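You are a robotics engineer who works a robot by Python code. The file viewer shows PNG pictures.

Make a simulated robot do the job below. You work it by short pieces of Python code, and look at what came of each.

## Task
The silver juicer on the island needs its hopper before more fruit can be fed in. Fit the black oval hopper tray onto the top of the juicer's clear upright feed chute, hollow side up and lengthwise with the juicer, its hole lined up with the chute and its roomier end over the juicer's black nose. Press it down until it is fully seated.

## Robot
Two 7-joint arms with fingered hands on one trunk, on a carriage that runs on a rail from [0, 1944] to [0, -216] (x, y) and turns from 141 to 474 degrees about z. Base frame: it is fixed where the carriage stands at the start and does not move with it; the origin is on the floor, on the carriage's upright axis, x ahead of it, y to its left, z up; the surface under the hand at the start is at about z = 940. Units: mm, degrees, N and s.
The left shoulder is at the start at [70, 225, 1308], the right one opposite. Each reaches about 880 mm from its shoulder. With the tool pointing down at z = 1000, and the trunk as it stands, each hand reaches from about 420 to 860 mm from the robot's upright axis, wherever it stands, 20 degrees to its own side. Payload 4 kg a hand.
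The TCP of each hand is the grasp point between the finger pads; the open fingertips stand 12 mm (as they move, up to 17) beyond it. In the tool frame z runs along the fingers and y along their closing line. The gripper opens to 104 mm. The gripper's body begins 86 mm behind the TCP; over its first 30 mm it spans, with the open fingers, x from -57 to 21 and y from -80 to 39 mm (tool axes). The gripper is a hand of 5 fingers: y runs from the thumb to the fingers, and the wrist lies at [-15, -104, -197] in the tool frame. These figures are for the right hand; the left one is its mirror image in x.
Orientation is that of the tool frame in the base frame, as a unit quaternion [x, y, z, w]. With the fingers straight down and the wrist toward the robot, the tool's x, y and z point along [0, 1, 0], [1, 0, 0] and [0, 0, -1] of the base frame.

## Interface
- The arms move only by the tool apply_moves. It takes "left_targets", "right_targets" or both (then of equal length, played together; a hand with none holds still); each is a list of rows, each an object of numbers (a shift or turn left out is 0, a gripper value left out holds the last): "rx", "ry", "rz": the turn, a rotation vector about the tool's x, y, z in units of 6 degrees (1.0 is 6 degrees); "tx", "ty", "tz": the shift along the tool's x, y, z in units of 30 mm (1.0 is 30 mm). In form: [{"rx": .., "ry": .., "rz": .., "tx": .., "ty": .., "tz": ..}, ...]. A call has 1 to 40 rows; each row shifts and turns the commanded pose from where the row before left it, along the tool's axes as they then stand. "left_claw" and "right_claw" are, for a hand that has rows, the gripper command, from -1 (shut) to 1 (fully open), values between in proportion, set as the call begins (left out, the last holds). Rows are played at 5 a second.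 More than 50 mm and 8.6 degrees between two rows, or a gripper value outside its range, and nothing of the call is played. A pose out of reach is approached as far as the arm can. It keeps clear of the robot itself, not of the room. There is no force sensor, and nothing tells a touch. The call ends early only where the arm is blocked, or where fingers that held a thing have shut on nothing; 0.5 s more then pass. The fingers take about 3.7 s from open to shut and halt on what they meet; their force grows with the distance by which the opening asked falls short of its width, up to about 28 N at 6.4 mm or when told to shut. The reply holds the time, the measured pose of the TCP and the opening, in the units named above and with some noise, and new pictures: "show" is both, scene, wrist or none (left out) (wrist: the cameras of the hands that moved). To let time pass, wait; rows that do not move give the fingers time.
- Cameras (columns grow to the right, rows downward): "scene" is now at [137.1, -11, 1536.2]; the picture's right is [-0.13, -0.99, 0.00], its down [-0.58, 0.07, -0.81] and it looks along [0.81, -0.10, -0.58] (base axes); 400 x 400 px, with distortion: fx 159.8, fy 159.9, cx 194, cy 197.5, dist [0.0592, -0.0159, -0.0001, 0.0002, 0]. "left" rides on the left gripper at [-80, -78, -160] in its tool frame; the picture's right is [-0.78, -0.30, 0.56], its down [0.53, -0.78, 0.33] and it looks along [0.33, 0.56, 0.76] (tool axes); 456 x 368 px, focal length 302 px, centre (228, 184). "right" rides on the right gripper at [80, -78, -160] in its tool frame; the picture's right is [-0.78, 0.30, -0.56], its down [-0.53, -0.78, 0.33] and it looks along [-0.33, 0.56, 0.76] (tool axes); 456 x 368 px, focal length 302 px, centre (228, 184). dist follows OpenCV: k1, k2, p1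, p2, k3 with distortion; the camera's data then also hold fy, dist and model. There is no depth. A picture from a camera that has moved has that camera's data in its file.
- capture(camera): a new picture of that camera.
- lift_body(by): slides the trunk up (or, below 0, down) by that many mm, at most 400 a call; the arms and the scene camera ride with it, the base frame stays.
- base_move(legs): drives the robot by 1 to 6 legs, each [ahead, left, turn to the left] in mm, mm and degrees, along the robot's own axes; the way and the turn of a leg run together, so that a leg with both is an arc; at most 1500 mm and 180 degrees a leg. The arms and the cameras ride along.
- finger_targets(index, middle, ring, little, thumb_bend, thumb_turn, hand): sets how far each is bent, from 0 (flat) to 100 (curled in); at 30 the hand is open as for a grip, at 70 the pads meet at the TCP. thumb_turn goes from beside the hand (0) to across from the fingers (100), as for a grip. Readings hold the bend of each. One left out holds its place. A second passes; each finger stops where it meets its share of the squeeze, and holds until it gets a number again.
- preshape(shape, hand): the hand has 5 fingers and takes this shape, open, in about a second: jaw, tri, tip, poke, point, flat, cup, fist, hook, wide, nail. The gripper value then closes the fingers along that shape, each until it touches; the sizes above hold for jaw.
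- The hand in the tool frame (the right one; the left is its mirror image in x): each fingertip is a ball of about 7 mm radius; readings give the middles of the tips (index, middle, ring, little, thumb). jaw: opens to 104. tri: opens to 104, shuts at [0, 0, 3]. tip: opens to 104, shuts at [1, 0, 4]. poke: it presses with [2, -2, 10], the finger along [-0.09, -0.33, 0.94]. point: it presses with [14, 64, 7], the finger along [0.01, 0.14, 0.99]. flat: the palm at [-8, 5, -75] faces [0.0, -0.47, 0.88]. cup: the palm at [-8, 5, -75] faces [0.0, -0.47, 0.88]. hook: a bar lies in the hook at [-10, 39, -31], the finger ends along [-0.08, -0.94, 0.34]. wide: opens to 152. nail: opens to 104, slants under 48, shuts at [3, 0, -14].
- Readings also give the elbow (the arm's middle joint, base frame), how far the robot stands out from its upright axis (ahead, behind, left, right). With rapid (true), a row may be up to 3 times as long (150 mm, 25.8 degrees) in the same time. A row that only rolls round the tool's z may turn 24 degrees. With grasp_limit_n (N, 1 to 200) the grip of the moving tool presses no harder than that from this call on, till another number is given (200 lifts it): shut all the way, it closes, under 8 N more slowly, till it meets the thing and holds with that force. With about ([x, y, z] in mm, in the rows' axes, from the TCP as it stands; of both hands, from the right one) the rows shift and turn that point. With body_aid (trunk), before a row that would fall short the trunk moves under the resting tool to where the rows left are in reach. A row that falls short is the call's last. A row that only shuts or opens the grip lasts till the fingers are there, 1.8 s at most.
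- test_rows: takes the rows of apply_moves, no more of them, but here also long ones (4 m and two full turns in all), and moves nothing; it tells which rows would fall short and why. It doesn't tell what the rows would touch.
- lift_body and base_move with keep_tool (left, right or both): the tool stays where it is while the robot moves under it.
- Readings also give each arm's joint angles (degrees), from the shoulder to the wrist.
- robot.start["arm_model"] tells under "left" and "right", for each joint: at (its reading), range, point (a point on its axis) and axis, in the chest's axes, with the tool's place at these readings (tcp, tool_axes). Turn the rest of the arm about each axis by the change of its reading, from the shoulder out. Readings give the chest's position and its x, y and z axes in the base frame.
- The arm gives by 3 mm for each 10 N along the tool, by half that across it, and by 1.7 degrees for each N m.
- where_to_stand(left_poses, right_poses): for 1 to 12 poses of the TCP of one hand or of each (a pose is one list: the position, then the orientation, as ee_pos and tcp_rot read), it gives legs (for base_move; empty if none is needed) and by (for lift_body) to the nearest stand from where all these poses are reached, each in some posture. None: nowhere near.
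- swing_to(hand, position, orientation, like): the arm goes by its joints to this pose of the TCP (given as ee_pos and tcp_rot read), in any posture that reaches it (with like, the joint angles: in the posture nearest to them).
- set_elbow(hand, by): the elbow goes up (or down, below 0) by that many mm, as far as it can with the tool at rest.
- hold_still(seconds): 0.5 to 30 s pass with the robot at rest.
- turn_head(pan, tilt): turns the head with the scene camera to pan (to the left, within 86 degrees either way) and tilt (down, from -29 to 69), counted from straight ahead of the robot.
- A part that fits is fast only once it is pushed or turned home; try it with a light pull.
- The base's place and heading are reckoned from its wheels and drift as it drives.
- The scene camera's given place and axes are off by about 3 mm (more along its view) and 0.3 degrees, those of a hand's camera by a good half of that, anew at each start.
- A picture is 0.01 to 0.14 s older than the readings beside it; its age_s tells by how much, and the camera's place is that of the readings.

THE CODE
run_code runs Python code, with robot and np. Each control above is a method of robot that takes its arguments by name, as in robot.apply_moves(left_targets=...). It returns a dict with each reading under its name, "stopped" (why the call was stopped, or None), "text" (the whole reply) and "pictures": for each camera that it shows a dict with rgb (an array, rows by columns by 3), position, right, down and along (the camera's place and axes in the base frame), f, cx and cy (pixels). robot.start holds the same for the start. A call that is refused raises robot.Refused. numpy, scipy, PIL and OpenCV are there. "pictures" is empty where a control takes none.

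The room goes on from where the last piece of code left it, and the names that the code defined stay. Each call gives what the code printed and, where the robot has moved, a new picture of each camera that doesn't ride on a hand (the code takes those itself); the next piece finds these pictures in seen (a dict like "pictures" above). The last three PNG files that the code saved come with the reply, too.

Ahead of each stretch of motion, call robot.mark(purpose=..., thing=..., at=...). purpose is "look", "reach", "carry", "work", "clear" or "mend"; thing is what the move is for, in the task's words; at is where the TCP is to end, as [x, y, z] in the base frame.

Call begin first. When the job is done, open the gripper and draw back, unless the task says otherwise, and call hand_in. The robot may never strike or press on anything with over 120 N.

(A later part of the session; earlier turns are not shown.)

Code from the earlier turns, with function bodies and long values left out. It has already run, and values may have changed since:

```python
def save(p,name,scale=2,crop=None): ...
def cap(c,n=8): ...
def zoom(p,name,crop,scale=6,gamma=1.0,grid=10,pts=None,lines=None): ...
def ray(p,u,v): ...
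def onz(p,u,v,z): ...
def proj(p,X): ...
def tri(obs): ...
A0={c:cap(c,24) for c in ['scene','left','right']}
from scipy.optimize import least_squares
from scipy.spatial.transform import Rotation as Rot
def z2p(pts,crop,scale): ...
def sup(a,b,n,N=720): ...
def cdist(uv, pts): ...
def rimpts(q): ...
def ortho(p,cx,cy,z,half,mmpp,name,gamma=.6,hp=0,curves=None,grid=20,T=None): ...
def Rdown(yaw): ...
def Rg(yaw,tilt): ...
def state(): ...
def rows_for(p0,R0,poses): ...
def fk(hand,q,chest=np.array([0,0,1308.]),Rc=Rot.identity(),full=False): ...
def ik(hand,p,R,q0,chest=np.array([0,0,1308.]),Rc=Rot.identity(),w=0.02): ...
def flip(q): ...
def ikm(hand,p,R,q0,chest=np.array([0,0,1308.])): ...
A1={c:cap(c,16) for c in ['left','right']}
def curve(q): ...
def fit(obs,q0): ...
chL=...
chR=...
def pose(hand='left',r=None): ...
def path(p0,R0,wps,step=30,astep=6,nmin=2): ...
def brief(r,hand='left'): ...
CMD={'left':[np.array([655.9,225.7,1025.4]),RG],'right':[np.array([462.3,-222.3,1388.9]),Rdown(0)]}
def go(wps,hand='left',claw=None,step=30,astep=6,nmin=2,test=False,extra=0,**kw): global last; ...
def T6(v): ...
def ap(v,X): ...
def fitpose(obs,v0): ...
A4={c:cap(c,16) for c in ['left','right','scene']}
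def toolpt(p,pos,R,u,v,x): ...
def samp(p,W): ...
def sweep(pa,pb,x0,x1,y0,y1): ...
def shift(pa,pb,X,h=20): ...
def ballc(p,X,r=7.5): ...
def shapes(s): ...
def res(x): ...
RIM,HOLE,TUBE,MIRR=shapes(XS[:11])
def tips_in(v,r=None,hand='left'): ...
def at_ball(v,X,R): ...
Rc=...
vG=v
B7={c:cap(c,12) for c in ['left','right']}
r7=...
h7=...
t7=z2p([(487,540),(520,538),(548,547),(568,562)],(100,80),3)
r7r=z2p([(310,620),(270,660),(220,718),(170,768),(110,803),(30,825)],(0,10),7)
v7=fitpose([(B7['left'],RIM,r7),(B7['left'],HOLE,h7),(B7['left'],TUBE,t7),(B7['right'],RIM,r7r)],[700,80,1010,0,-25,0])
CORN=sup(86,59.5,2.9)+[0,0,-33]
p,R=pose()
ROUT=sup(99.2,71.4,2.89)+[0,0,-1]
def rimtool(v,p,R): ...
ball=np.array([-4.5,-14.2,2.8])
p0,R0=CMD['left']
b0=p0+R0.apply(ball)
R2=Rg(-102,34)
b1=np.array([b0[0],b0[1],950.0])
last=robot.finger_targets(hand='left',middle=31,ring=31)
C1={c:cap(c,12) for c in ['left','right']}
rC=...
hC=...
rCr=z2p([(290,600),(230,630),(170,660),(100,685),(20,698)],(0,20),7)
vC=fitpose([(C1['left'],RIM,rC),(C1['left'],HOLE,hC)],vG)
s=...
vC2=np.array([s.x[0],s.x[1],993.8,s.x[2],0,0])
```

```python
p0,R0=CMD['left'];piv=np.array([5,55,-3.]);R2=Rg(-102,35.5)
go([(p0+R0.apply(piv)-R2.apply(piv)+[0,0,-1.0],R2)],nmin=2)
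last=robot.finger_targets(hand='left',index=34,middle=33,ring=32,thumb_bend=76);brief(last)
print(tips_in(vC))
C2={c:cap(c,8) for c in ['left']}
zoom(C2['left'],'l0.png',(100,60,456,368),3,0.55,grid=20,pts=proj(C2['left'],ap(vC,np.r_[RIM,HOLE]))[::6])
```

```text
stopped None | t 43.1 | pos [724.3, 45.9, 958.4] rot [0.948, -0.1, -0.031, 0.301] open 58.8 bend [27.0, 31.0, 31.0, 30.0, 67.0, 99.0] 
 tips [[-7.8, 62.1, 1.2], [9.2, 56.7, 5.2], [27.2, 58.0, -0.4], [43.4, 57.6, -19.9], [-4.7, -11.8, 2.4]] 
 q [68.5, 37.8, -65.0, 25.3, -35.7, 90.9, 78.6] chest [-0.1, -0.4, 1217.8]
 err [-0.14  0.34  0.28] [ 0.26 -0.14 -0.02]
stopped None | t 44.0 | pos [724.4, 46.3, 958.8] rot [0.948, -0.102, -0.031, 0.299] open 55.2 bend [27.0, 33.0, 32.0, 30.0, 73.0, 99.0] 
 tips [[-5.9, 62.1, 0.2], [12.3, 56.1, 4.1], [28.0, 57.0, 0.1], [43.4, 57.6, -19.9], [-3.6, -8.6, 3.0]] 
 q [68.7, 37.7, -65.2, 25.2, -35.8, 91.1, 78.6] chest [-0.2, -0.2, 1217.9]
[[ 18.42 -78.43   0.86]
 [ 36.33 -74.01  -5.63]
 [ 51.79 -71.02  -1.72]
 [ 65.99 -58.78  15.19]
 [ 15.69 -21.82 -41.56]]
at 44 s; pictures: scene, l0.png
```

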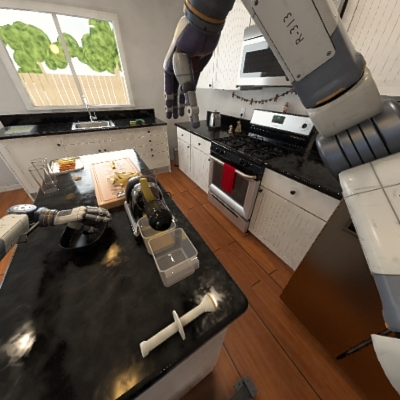

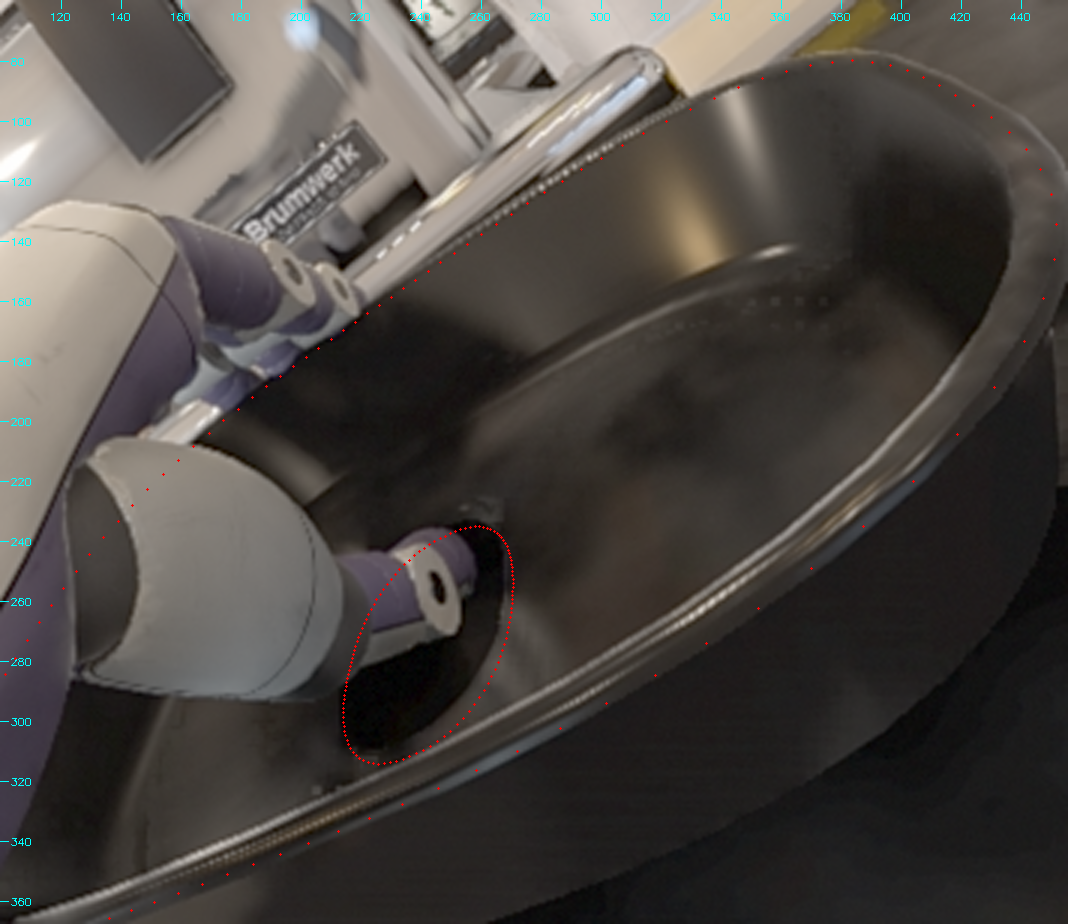

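```python
robot.mark(purpose="carry",thing="black oval hopper tray",at=[596,-190,1245])
p0,R0=CMD['left']
go([(p0+[0,0,32],R0)],step=8)
C3={c:cap(c,12) for c in ['left','right']}
zoom(C3['left'],'l.png',(100,60,456,368),3,0.55,grid=20,pts=proj(C2['left'],ap(vC,np.r_[RIM,HOLE]))[::6])
```

```text
stopped None | t 45.6 | pos [724.3, 45.0, 989.5] rot [0.947, -0.101, -0.032, 0.305] open 55.2 bend [27.0, 34.0, 32.0, 30.0, 74.0, 99.0] 
 tips [[-5.9, 62.1, 0.2], [11.2, 55.5, 4.3], [28.1, 56.1, 0.6], [43.4, 57.6, -19.9], [-3.6, -8.6, 3.0]] 
 q [69.8, 40.8, -64.6, 31.5, -35.4, 89.4, 83.1] chest [0.1, -0.3, 1217.8]
 err [-0.14 -0.56 -0.62] [-0.21 -0.01 -0.16]
at 46 s; pictures: scene, l.png
```

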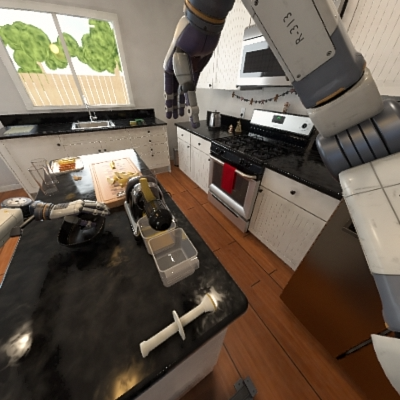

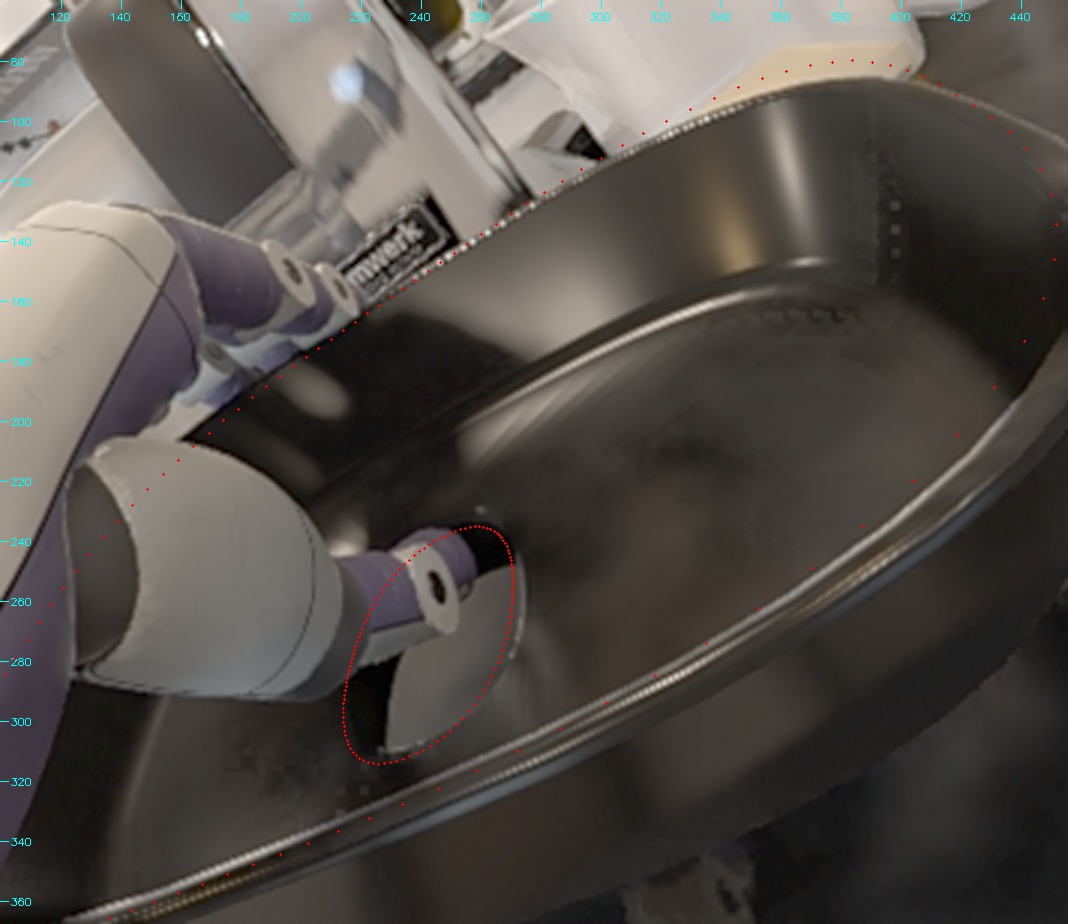

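```python
r3=z2p([(200,428),(280,370),(370,310),(440,265),(520,213),(620,160),(720,118),(820,88),(900,86),(980,118),(1045,175),(1040,410),(980,480),(900,550),(780,625),(660,695),(520,765),(380,828),(230,884),(120,915)],(100,60),3)
h3=z2p([(455,528),(485,520),(508,528),(522,565),(526,610),(512,660),(480,705),(440,738),(395,758),(362,752),(347,730)],(100,60),3)
t3=z2p([(480,577),(510,567),(400,665),(390,700),(388,740)],(100,60),3)
vD=fitpose([(C3['left'],RIM,r3),(C3['left'],HOLE,h3),(C3['left'],TUBE,t3)],vC+[0,0,32,3,-4,0])
print(tips_in(vD));rimtool(vD,*pose())
def inhand(v,r=None):
    p,R=pose('left',r);Rh,th=T6(v);return R.inv()*Rh,R.inv().apply(th-p)
HC=np.array([13.0,0,-54.45])   # middle of the collar's mouth
def hand_for(IH,mouth,ypr=(0,0,0)):
    Rh=Rot.from_euler('ZYX',ypr,degrees=True);th=np.array(mouth)-Rh.apply(HC)
    R=Rh*IH[0].inv();return th-R.apply(IH[1]),R
IH=inhand(vD)
# chute: outer silhouettes and mouth
def chres(x):
    cx,cy,cz,a,b=x
    top=sup(a-1,b-1,2.3)+[cx,cy,cz]
    r=[cdist(proj(A1['left'],top),chL),cdist(proj(A0['right'],top),chR)]
    def sil(p,pts):
        out=[]
        for u,v in pts:
            d=ray(p,u,v)[:2];d/=np.linalg.norm(d);n=np.array([-d[1],d[0]])
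            e=(sup(a,b,2.3)[:,:2]+[cx,cy]-p['position'][:2])@n
            out.append(min(e.min(),e.max(),key=abs)/1.5)
        return np.array(out)
    r.append(sil(A0['right'],z2p([(360,335),(278,470),(205,590),(145,690),(520,945),(600,860),(685,775)],(85,115),12)))
    r.append(sil(A1['left'],z2p([(190,400),(265,510),(420,720),(445,155),(560,340),(680,550)],(232,0),12)))
    r.append(sil(A4['left'],z2p([(160,360),(230,450),(440,660),(430,195),(580,385),(740,575)],(220,95),12)))
    return np.concatenate(r)
s=least_squares(chres,[591,-159,1222,21.5,28.5]);print(s.x,np.std(s.fun),s.fun[-19:]);CH=s.x
w1=hand_for(IH,[650,30,1240],(-4,0,0));w2=hand_for(IH,[591,-159,1245]);w3=hand_for(IH,[591,-159,1205])
print(w1[0],w2[0],w2[1].as_matrix().T)
go([(CMD['left'][0]+[0,0,60],CMD['left'][1]),w1,w2,w3],test=True)
q=np.array(last['left_joint angles'])
for P,R in (w1,w2,w3):
    q,e,m=ikm('left',Rc.inv().apply(P),Rc.inv()*R,q,np.array([0,0,1218.]));print(P,q.round(),e,m)
```

```text
pose [ 709.56   75.99 1021.93  -15.16   -2.61   -2.31] rms 1.13 sd [0.22 0.28 0.21 0.52 0.2  0.17]
[[ 19.2  -76.89  -0.34]
 [ 35.78 -72.72  -8.1 ]
 [ 52.71 -70.27  -5.39]
 [ 68.19 -59.43  11.91]
 [ 16.64 -19.35 -41.5 ]]
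-7 [-7.14 56.91 -2.35]
11 [10.84 57.2  -3.07]
28 [27.79 55.98 -4.72]
43 [43.28 52.74 -7.63]
[ 591.98 -158.97 1222.06   20.19   27.87] 0.730343785761556 [-0.1  -0.01  0.07  0.21 -0.07 -0.29 -0.22 -0.54 -0.64  0.    0.23  0.06 -0.87 -0.78 -1.44  0.11 -1.03 -1.29 -0.87]
[ 656.09    4.83 1260.02] [ 598.84 -183.68 1265.02] [[ 1.    0.05 -0.04]
 [ 0.07 -0.83  0.55]
 [-0.01 -0.55 -0.84]]
23 every row is in reach
left fingertips at the last pose, as now bent (base frame): [[597.0, -236.0, 1258.0], [613.0, -231.0, 1251.0], [630.0, -229.0, 1254.0], [645.0, -219.0, 1270.0], [594.0, -179.0, 1218.0]]
[ 656.09    4.83 1260.02] [ 91.  57. -63.  74. -43.  69. 132.] 0.0 40.2
[ 598.84 -183.68 1265.02] [ 117.   42. -105.   86.  -28.   34.  137.] 0.0 34.8
[ 598.84 -183.68 1225.02] [ 113.   43. -105.   88.  -29.   31.  134.] 0.0 37.7
at 46 s; pictures: scene
```

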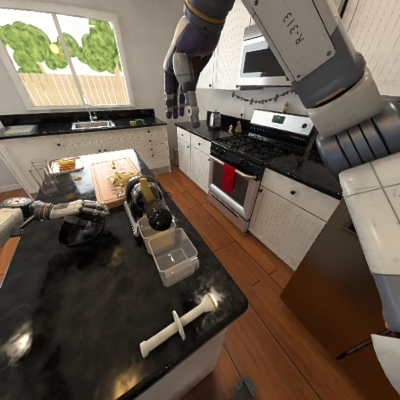

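```python
w1=hand_for(IH,[640,30,1245],(-1,0,0))
go([(CMD['left'][0]+[-5,0,60],CMD['left'][1]),w1],step=22)
C4={c:cap(c,12) for c in ['left','right','scene']}
zoom(C4['left'],'l.png',(100,40,456,368),3,0.55,grid=20,pts=proj(C3['left'],ap(vD,np.r_[RIM,HOLE]))[::6])
zoom(C4['right'],'r.png',(0,0,300,280),3.5,0.6,grid=20)
zoom(C4['scene'],'s.png',(0,90,200,230),5.5,0.6,grid=20)
```

```text
stopped None | t 49.5 | pos [647.1, 6.8, 1265.4] rot [0.957, 0.02, -0.015, 0.287] open 55.2 bend [27.0, 34.0, 32.0, 30.0, 74.0, 99.0] 
 tips [[-5.9, 62.1, 0.2], [11.2, 55.5, 4.3], [28.1, 56.1, 0.6], [43.4, 57.6, -19.9], [-3.6, -8.6, 3.0]] 
 q [91.1, 59.9, -64.1, 79.4, -44.4, 65.7, 135.3] chest [-0.2, -0.3, 1217.8]
 err [-0.3   1.62  0.38] [-0.1  -0.12 -0.4 ]
at 49 s; pictures: scene, l.png, r.png, s.png
```

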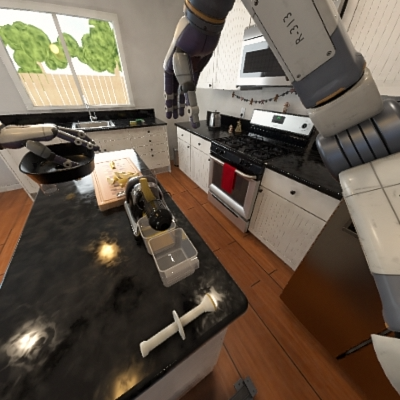

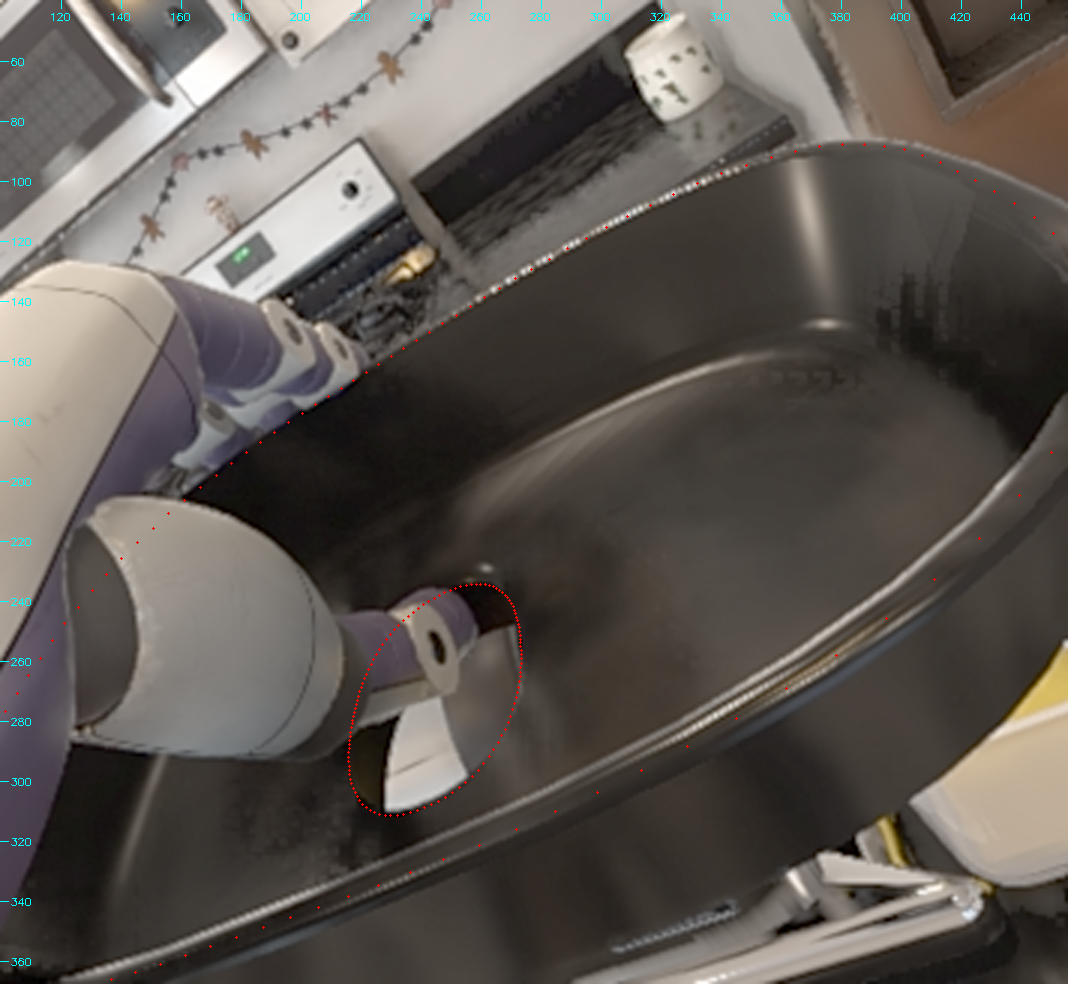

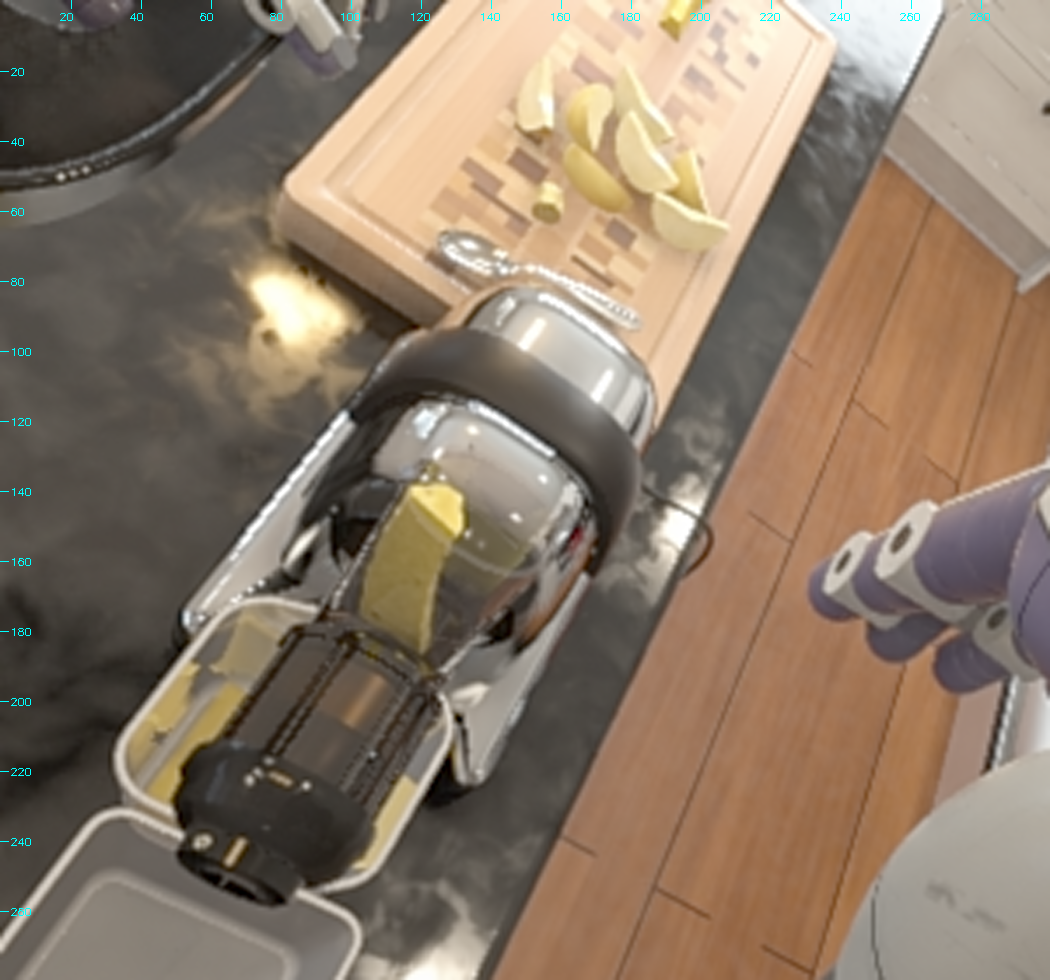

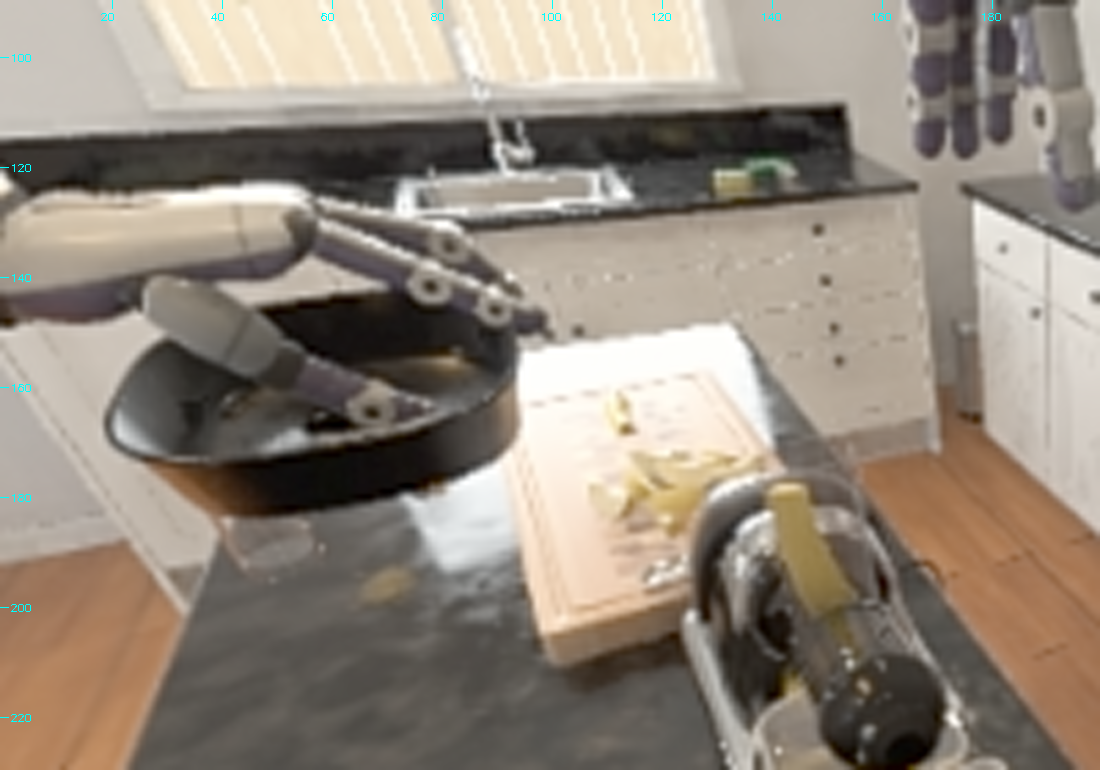

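```python
for X in ([595,-150,1170],[490,-157,1080],[904,-75,985]):
    print(X,shift(A0['right'],C4['right'],np.array(X)))
go([hand_for(IH,[603,-110,1245]),hand_for(IH,[592,-159,1233])],step=18)
C5={c:cap(c,16) for c in ['left','right','scene']}
def hop_now(IH,r=None):
    p,R=pose('left',r);return np.r_[p+R.apply(IH[1]),(R*IH[0]).as_euler('ZYX',degrees=True)]
vN=hop_now(IH);print(vN,ap(vN,HC))
CHT=sup(CH[3]-1,CH[4]-1,2.3)+CH[:3]
zoom(C5['left'],'l.png',(195,215,295,325),9,0.55,grid=10,pts=proj(C5['left'],CHT)[::8],lines=[proj(C5['left'],ap(vN,TUBE))])
zoom(C5['right'],'r.png',(40,20,260,240),4.5,0.5,grid=20,pts=proj(C5['right'],ap(vN,np.r_[RIM,HOLE]))[::8])
zoom(C5['scene'],'s.png',(90,110,210,230),8,0.6,grid=10,pts=proj(C5['scene'],ap(vN,np.r_[RIM]))[::12])
```

```text
[595, -150, 1170] (array([-0.33, -0.19], dtype=float32), 0.99)
[490, -157, 1080] (array([-0.16, -0.38], dtype=float32), 0.97)
[904, -75, 985] (array([-0.06, -0.32], dtype=float32), 0.96)
stopped None | t 53.0 | pos [599.6, -183.4, 1252.0] rot [0.957, 0.032, -0.01, 0.287] open 55.1 bend [27.0, 34.0, 32.0, 30.0, 74.0, 99.0] 
 tips [[-5.9, 62.1, 0.2], [11.2, 55.5, 4.3], [28.1, 56.1, 0.6], [43.4, 57.6, -19.9], [-3.6, -8.6, 3.0]] 
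 q [96.7, 42.8, -75.2, 86.6, -58.1, 44.1, 154.5] chest [1.4, -0.4, 1216.1]
 err [-0.24  0.28 -1.02] [-0.06 -0.28  0.08]
[ 578.56 -158.71 1286.31    0.08   -0.28   -0.06] [ 591.82 -158.75 1231.92]
at 53 s; pictures: scene, l.png, r.png, s.png
```

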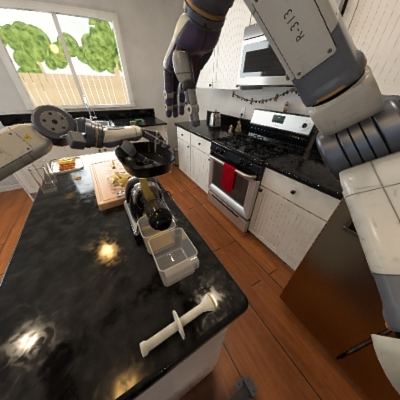

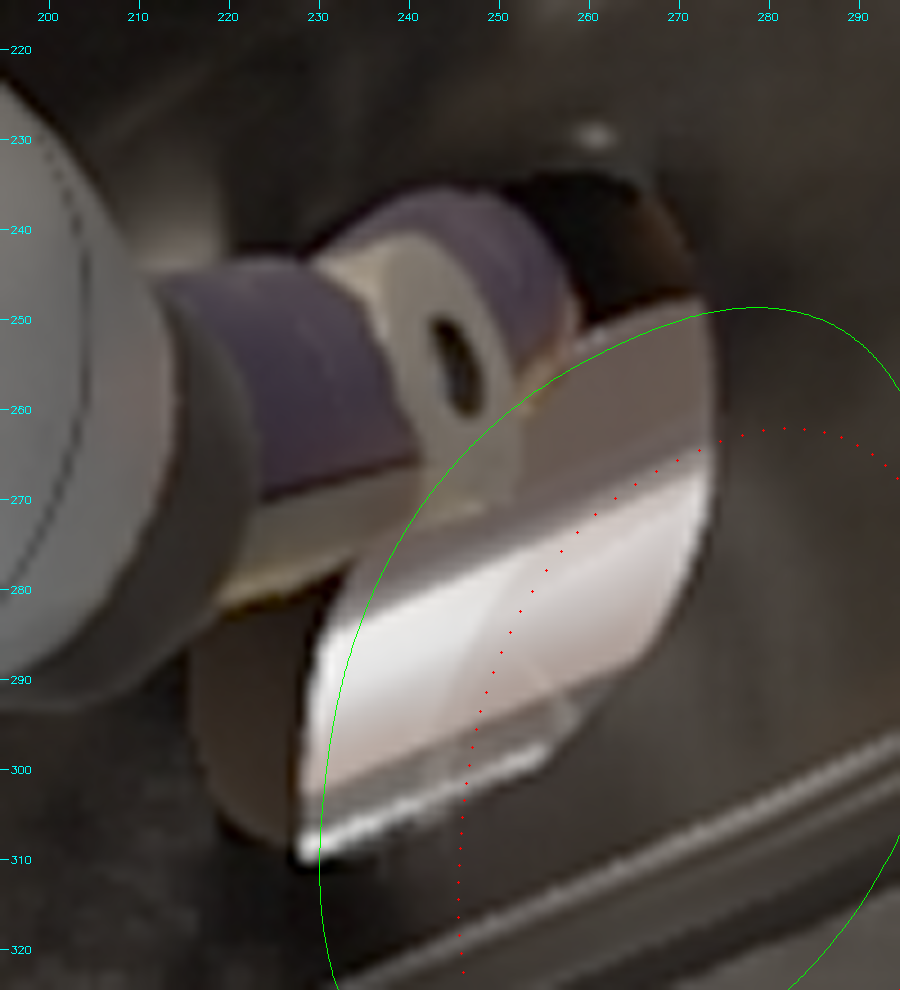

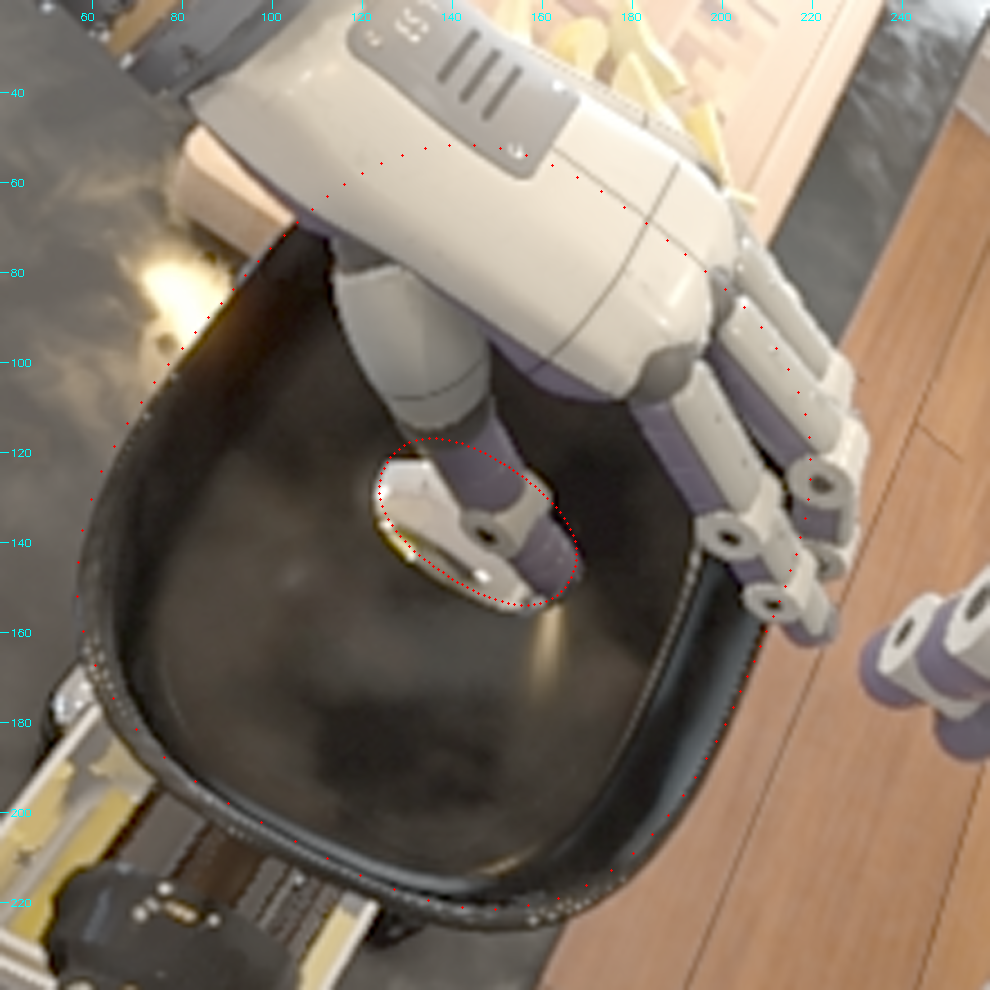

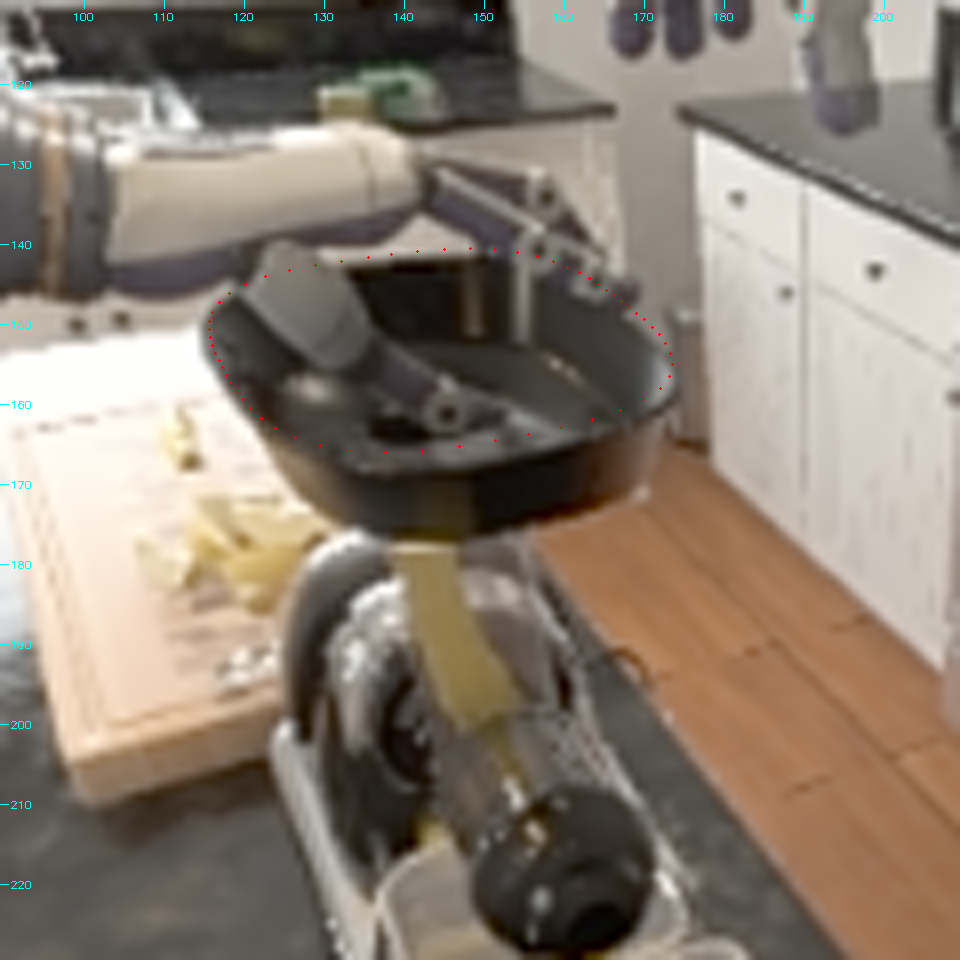

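```python
zoom(C5['right'],'r.png',(112,105,178,165),15,0.6,grid=5,pts=proj(C5['right'],CHT)[::12])
ortho(C5['right'],578,-159,1285,115,.24,'r2.png',gamma=.5,grid=20,curves=[ap(vN,ROUT)])
zoom(C5['left'],'l.png',(222,240,280,315),13,1.3,grid=5)
```

```text
at 53 s; pictures: r.png, r2.png, l.png
```

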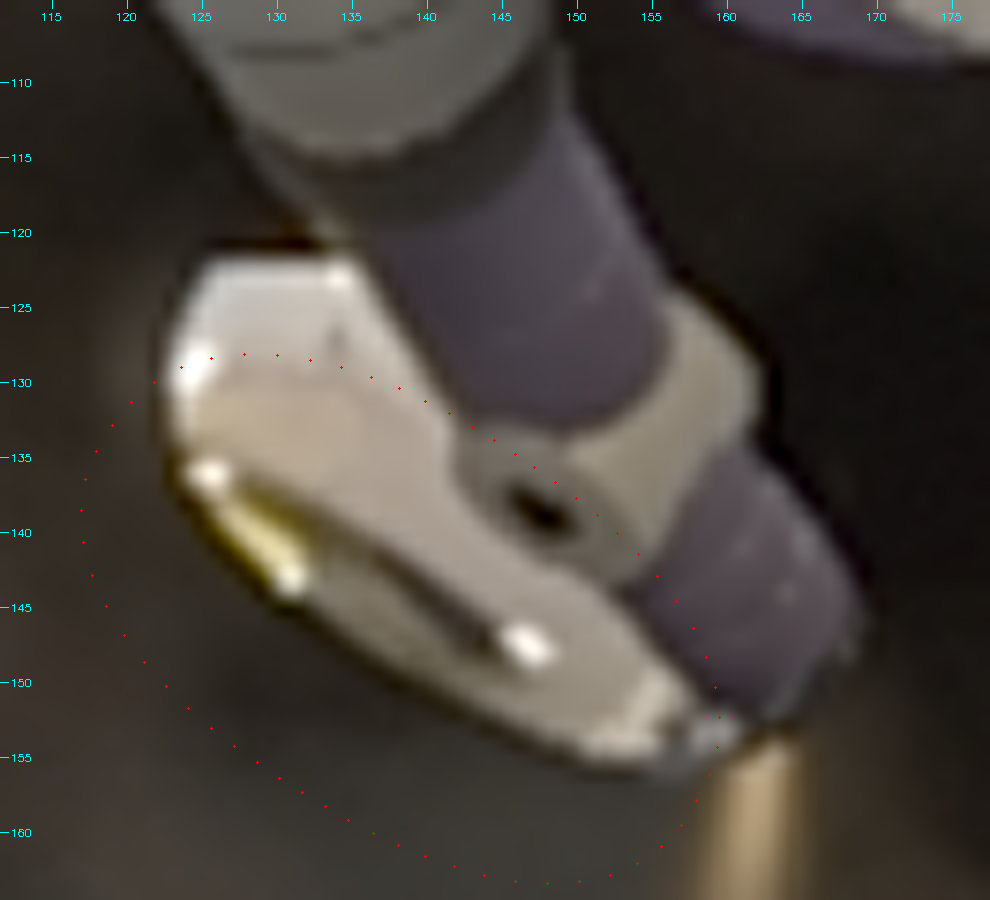

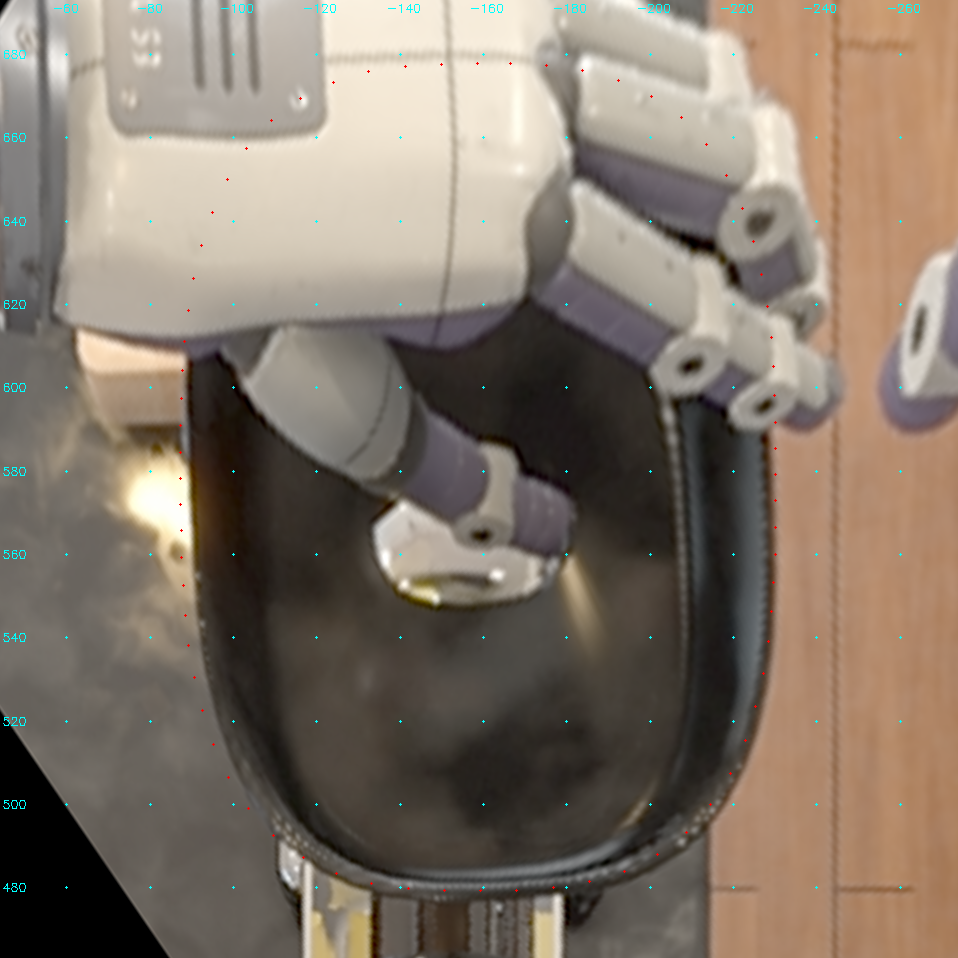

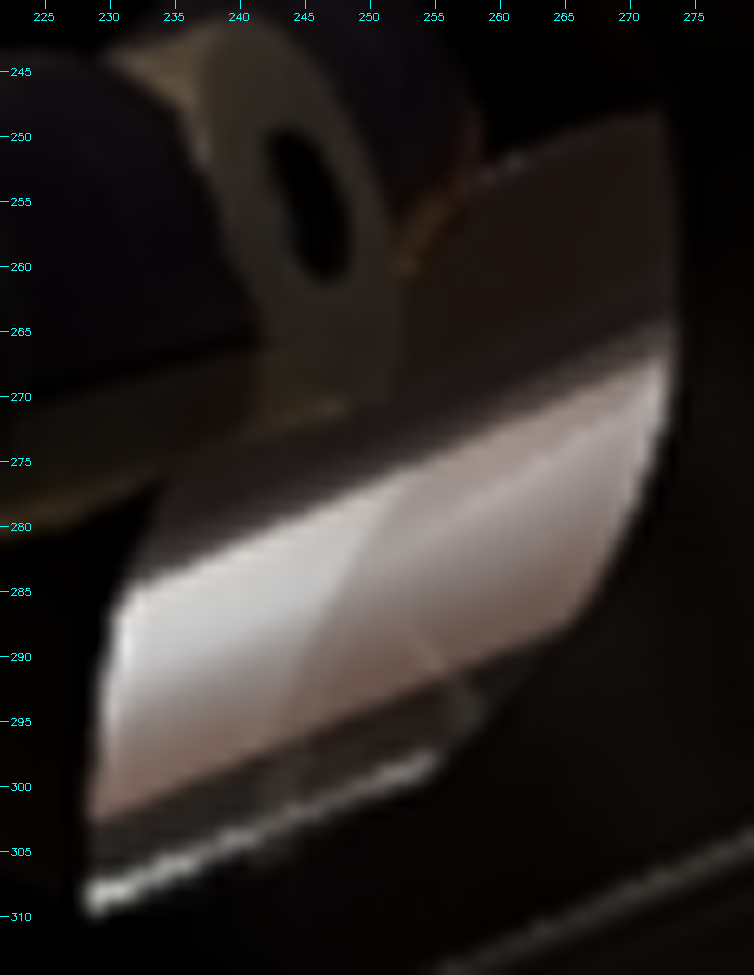

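```python
p0,R0=CMD['left']
go([(p0+[0.3,0,-16],R0)],step=3)
C6={c:cap(c,16) for c in ['left','right']}
vN=hop_now(IH);print(vN,ap(vN,HC))
zoom(C6['left'],'l0.png',(100,40,456,368),3,0.55,grid=20,pts=proj(C3['left'],ap(vD,np.r_[RIM,HOLE]))[::6])
zoom(C6['left'],'l.png',(195,215,295,325),9,0.55,grid=10,pts=proj(C6['left'],CHT)[::8],lines=[proj(C6['left'],ap(vN,TUBE))])
zoom(C6['right'],'r.png',(40,20,260,240),4.5,0.5,grid=20,pts=proj(C6['right'],ap(vN,np.r_[RIM,HOLE]))[::8])
```

```text
stopped None | t 54.6 | pos [599.5, -181.9, 1238.1] rot [0.957, 0.031, -0.01, 0.288] open 55.1 bend [27.0, 33.0, 32.0, 30.0, 74.0, 99.0] 
 tips [[-6.1, 63.1, 1.3], [11.5, 55.8, 2.6], [27.8, 57.3, 0.1], [43.4, 57.6, -19.9], [-3.4, -7.2, 3.1]] 
 q [95.1, 43.3, -75.4, 87.4, -58.4, 42.8, 153.5] chest [1.0, -0.4, 1216.1]
 err [-0.64  1.78  1.08] [-0.18 -0.31 -0.02]
[ 578.49 -157.1  1272.34   -0.02   -0.31   -0.18] [ 591.78 -157.28 1217.97]
at 55 s; pictures: scene, l0.png, l.png, r.png
```

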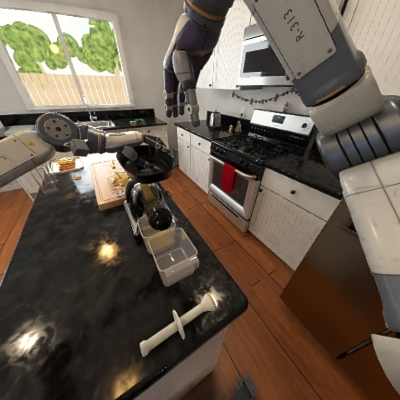

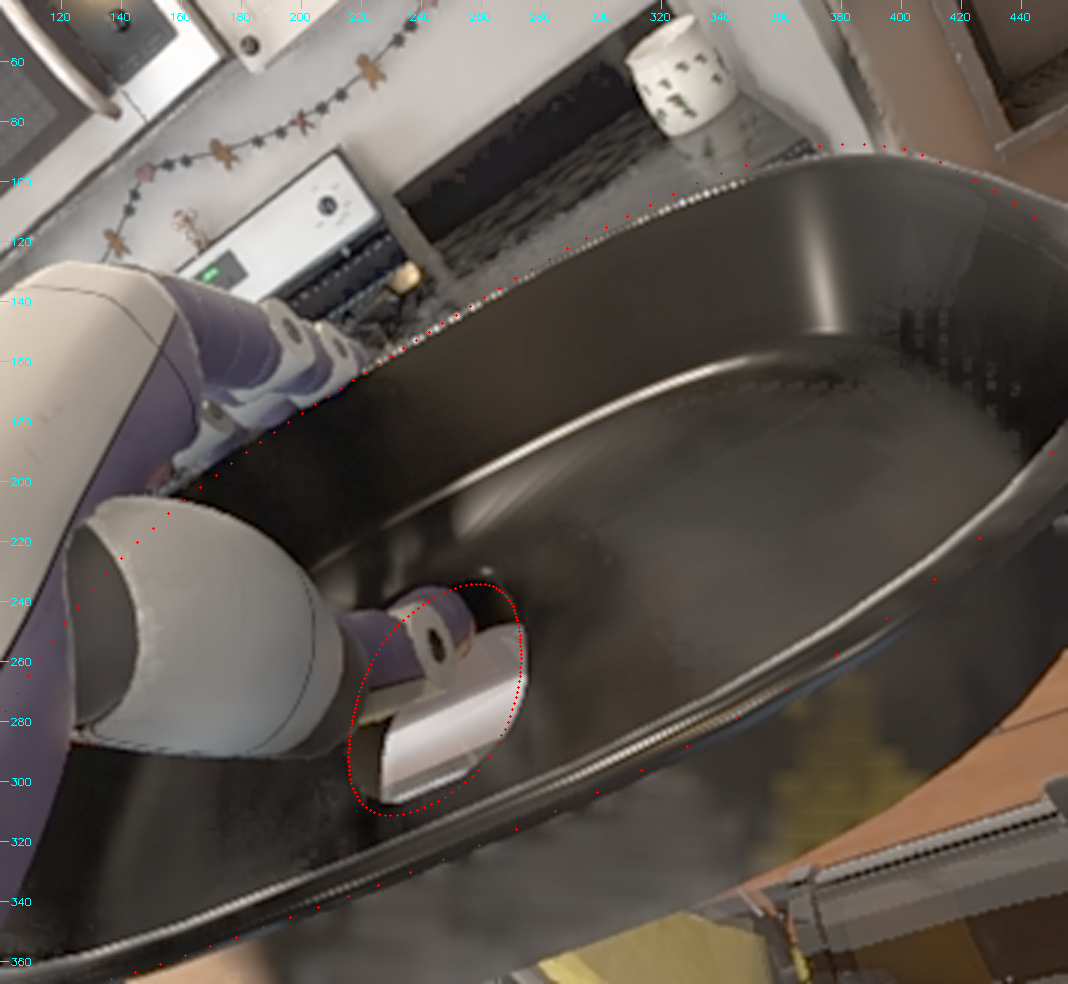

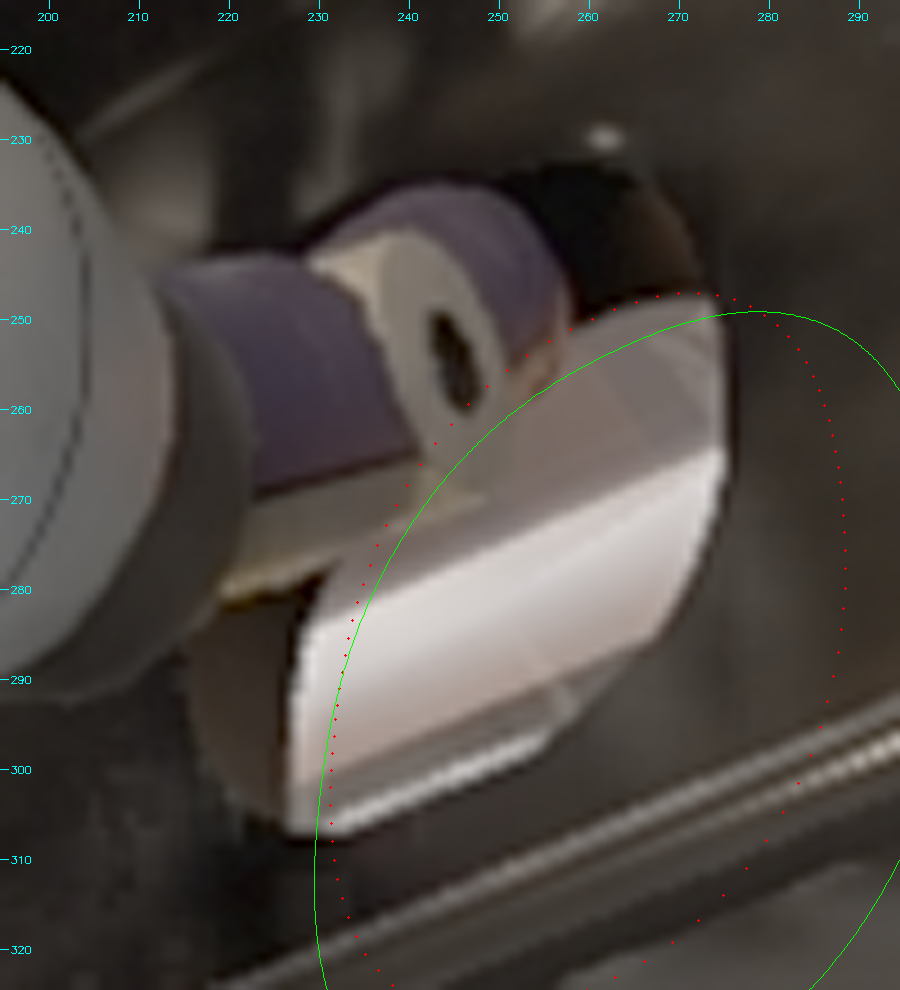

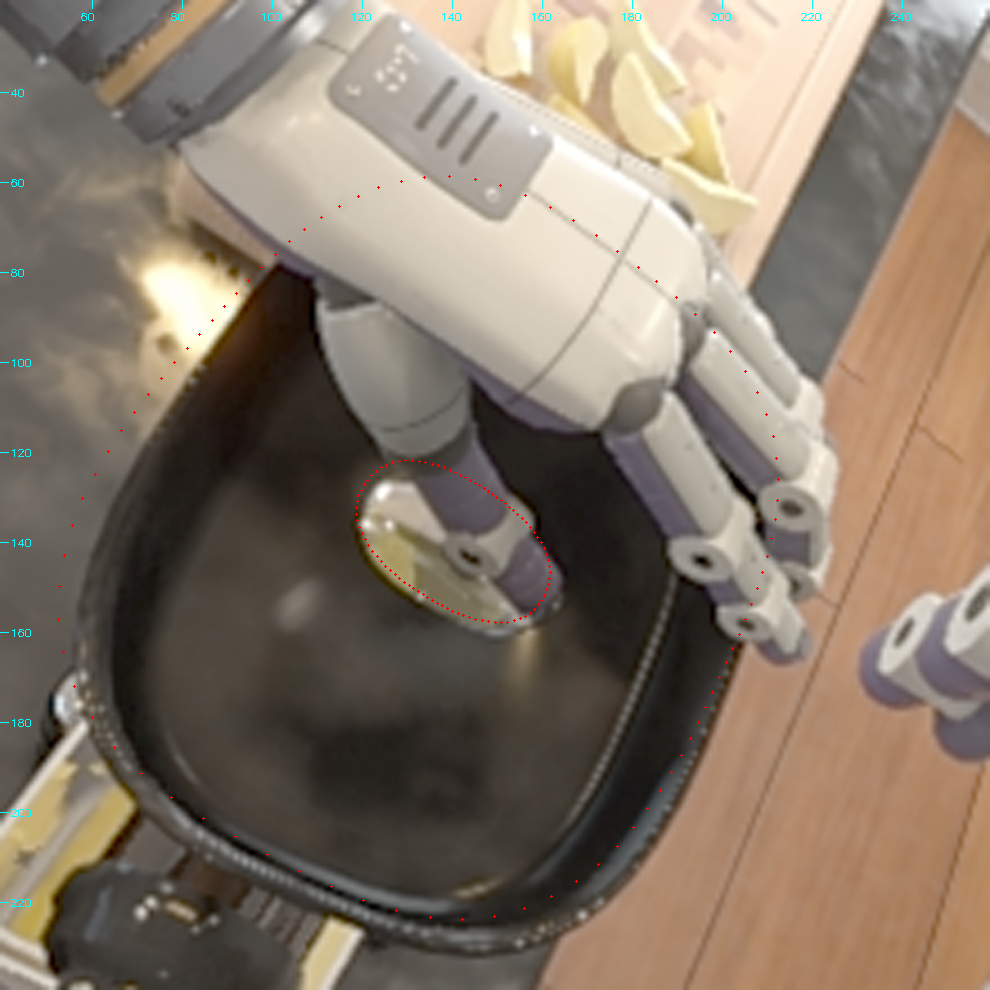

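```python
h5=z2p([(520,180),(590,172),(650,192),(690,250),(712,340),(716,440),(695,550),(645,650),(545,768),(440,822),(330,860),(260,850),(215,815),(190,720),(190,660)],(195,215),9)
t5=z2p([(590,335),(650,308),(695,298),(345,585),(318,650),(303,750),(298,840)],(195,215),9)
h6_=z2p([(530,175),(600,163),(660,188),(700,260),(723,350),(727,440),(705,545),(660,630),(545,748),(440,800),(330,836),(270,825),(220,785),(190,715),(190,660)],(195,215),9)
t6_=z2p([(585,325),(650,300),(705,297),(325,585),(303,640),(290,730),(286,820)],(195,215),9)
r5=z2p([(200,488),(280,428),(380,360),(480,297),(570,248),(660,200),(760,162),(850,145),(930,157),(1010,200),(1050,450),(990,520),(900,600),(790,675),(680,740),(540,812),(400,878),(250,935),(120,975)],(100,40),3)
r6_=z2p([(190,486),(280,425),(380,362),(480,303),(580,250),(690,203),(780,170),(870,156),(950,172),(1030,215),(1055,460),(990,525),(900,600),(790,668),(680,727),(540,793),(400,855),(250,912),(100,962)],(100,40),3)
h5r=z2p([(205,270),(172,340),(168,420),(190,495),(250,570),(340,645),(450,710),(560,755),(660,770),(730,750)],(112,105),15)
t5r=z2p([(220,258),(280,258),(330,258)],(112,105),15)
c5=z2p([(410,480),(365,545),(320,620),(280,700),(265,780)],(222,240),13)
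v5=fitpose([(C5['left'],RIM,r5),(C5['left'],HOLE,h5),(C5['left'],TUBE,t5)],[578.5,-158.7,1286.3,0,0,0]);print(ap(v5,HC))
v6=fitpose([(C6['left'],RIM,r6_),(C6['left'],HOLE,h6_),(C6['left'],TUBE,t6_)],vN);print(ap(v6,HC),[ap(v6,HC+d) for d in np.array([[22,0,0],[-22,0,0],[0,29,0],[0,-29,0]])])
print(cdist(proj(C5['right'],ap(v5,HOLE)),h5r),cdist(proj(C5['right'],ap(v5,TUBE)),t5r),cdist(proj(C5['left'],ap(v5,TUBE)),t5))
print([onz(C5['left'],u,v,1222)[:2]-CH[:2] for u,v in c5])
print(tips_in(v6))
zoom(C6['right'],'r.png',(108,110,174,170),15,0.5,grid=5,pts=proj(C6['right'],CHT)[::12])
ortho(C6['right'],578,-159,1272,115,.24,'r2.png',gamma=.5,grid=20,curves=[ap(v6,ROUT)])
zoom(C6['left'],'l.png',(210,228,285,315),11,0.35,grid=5)
```

```text
pose [ 578.87 -159.56 1286.86    1.8    -0.96   -0.26] rms 0.7 sd [0.25 0.27 0.21 0.52 0.22 0.15]
[ 592.78 -159.37 1232.63]
pose [ 577.59 -162.16 1271.25    3.45   -3.47    0.27] rms 0.7 sd [0.27 0.27 0.22 0.52 0.24 0.16]
[ 593.82 -160.92 1217.69] [array([ 615.74, -159.6 , 1219.02]), array([ 571.9 , -162.24, 1216.36]), array([ 592.06, -131.97, 1217.83]), array([ 595.57, -189.87, 1217.55])]
[-0.84 -1.66 -2.68 -3.54 -3.55 -3.5  -3.29 -3.01 -2.54 -1.39] [-0.37  0.57  0.61] [-0.69 -0.93 -0.8  -0.62 -1.02 -0.5  -0.34]
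[array([ 14.54, -23.9 ]), array([ 17.24, -20.79]), array([ 19.86, -17.07]), array([ 22.07, -12.96]), array([22.66, -8.33])]
[[ 15.49 -74.36   0.15]
 [ 32.55 -69.14  -6.67]
 [ 49.05 -69.11  -5.36]
 [ 66.29 -58.38   9.84]
 [ 14.64 -16.89 -40.46]]
at 55 s; pictures: r.png, r2.png, l.png
```

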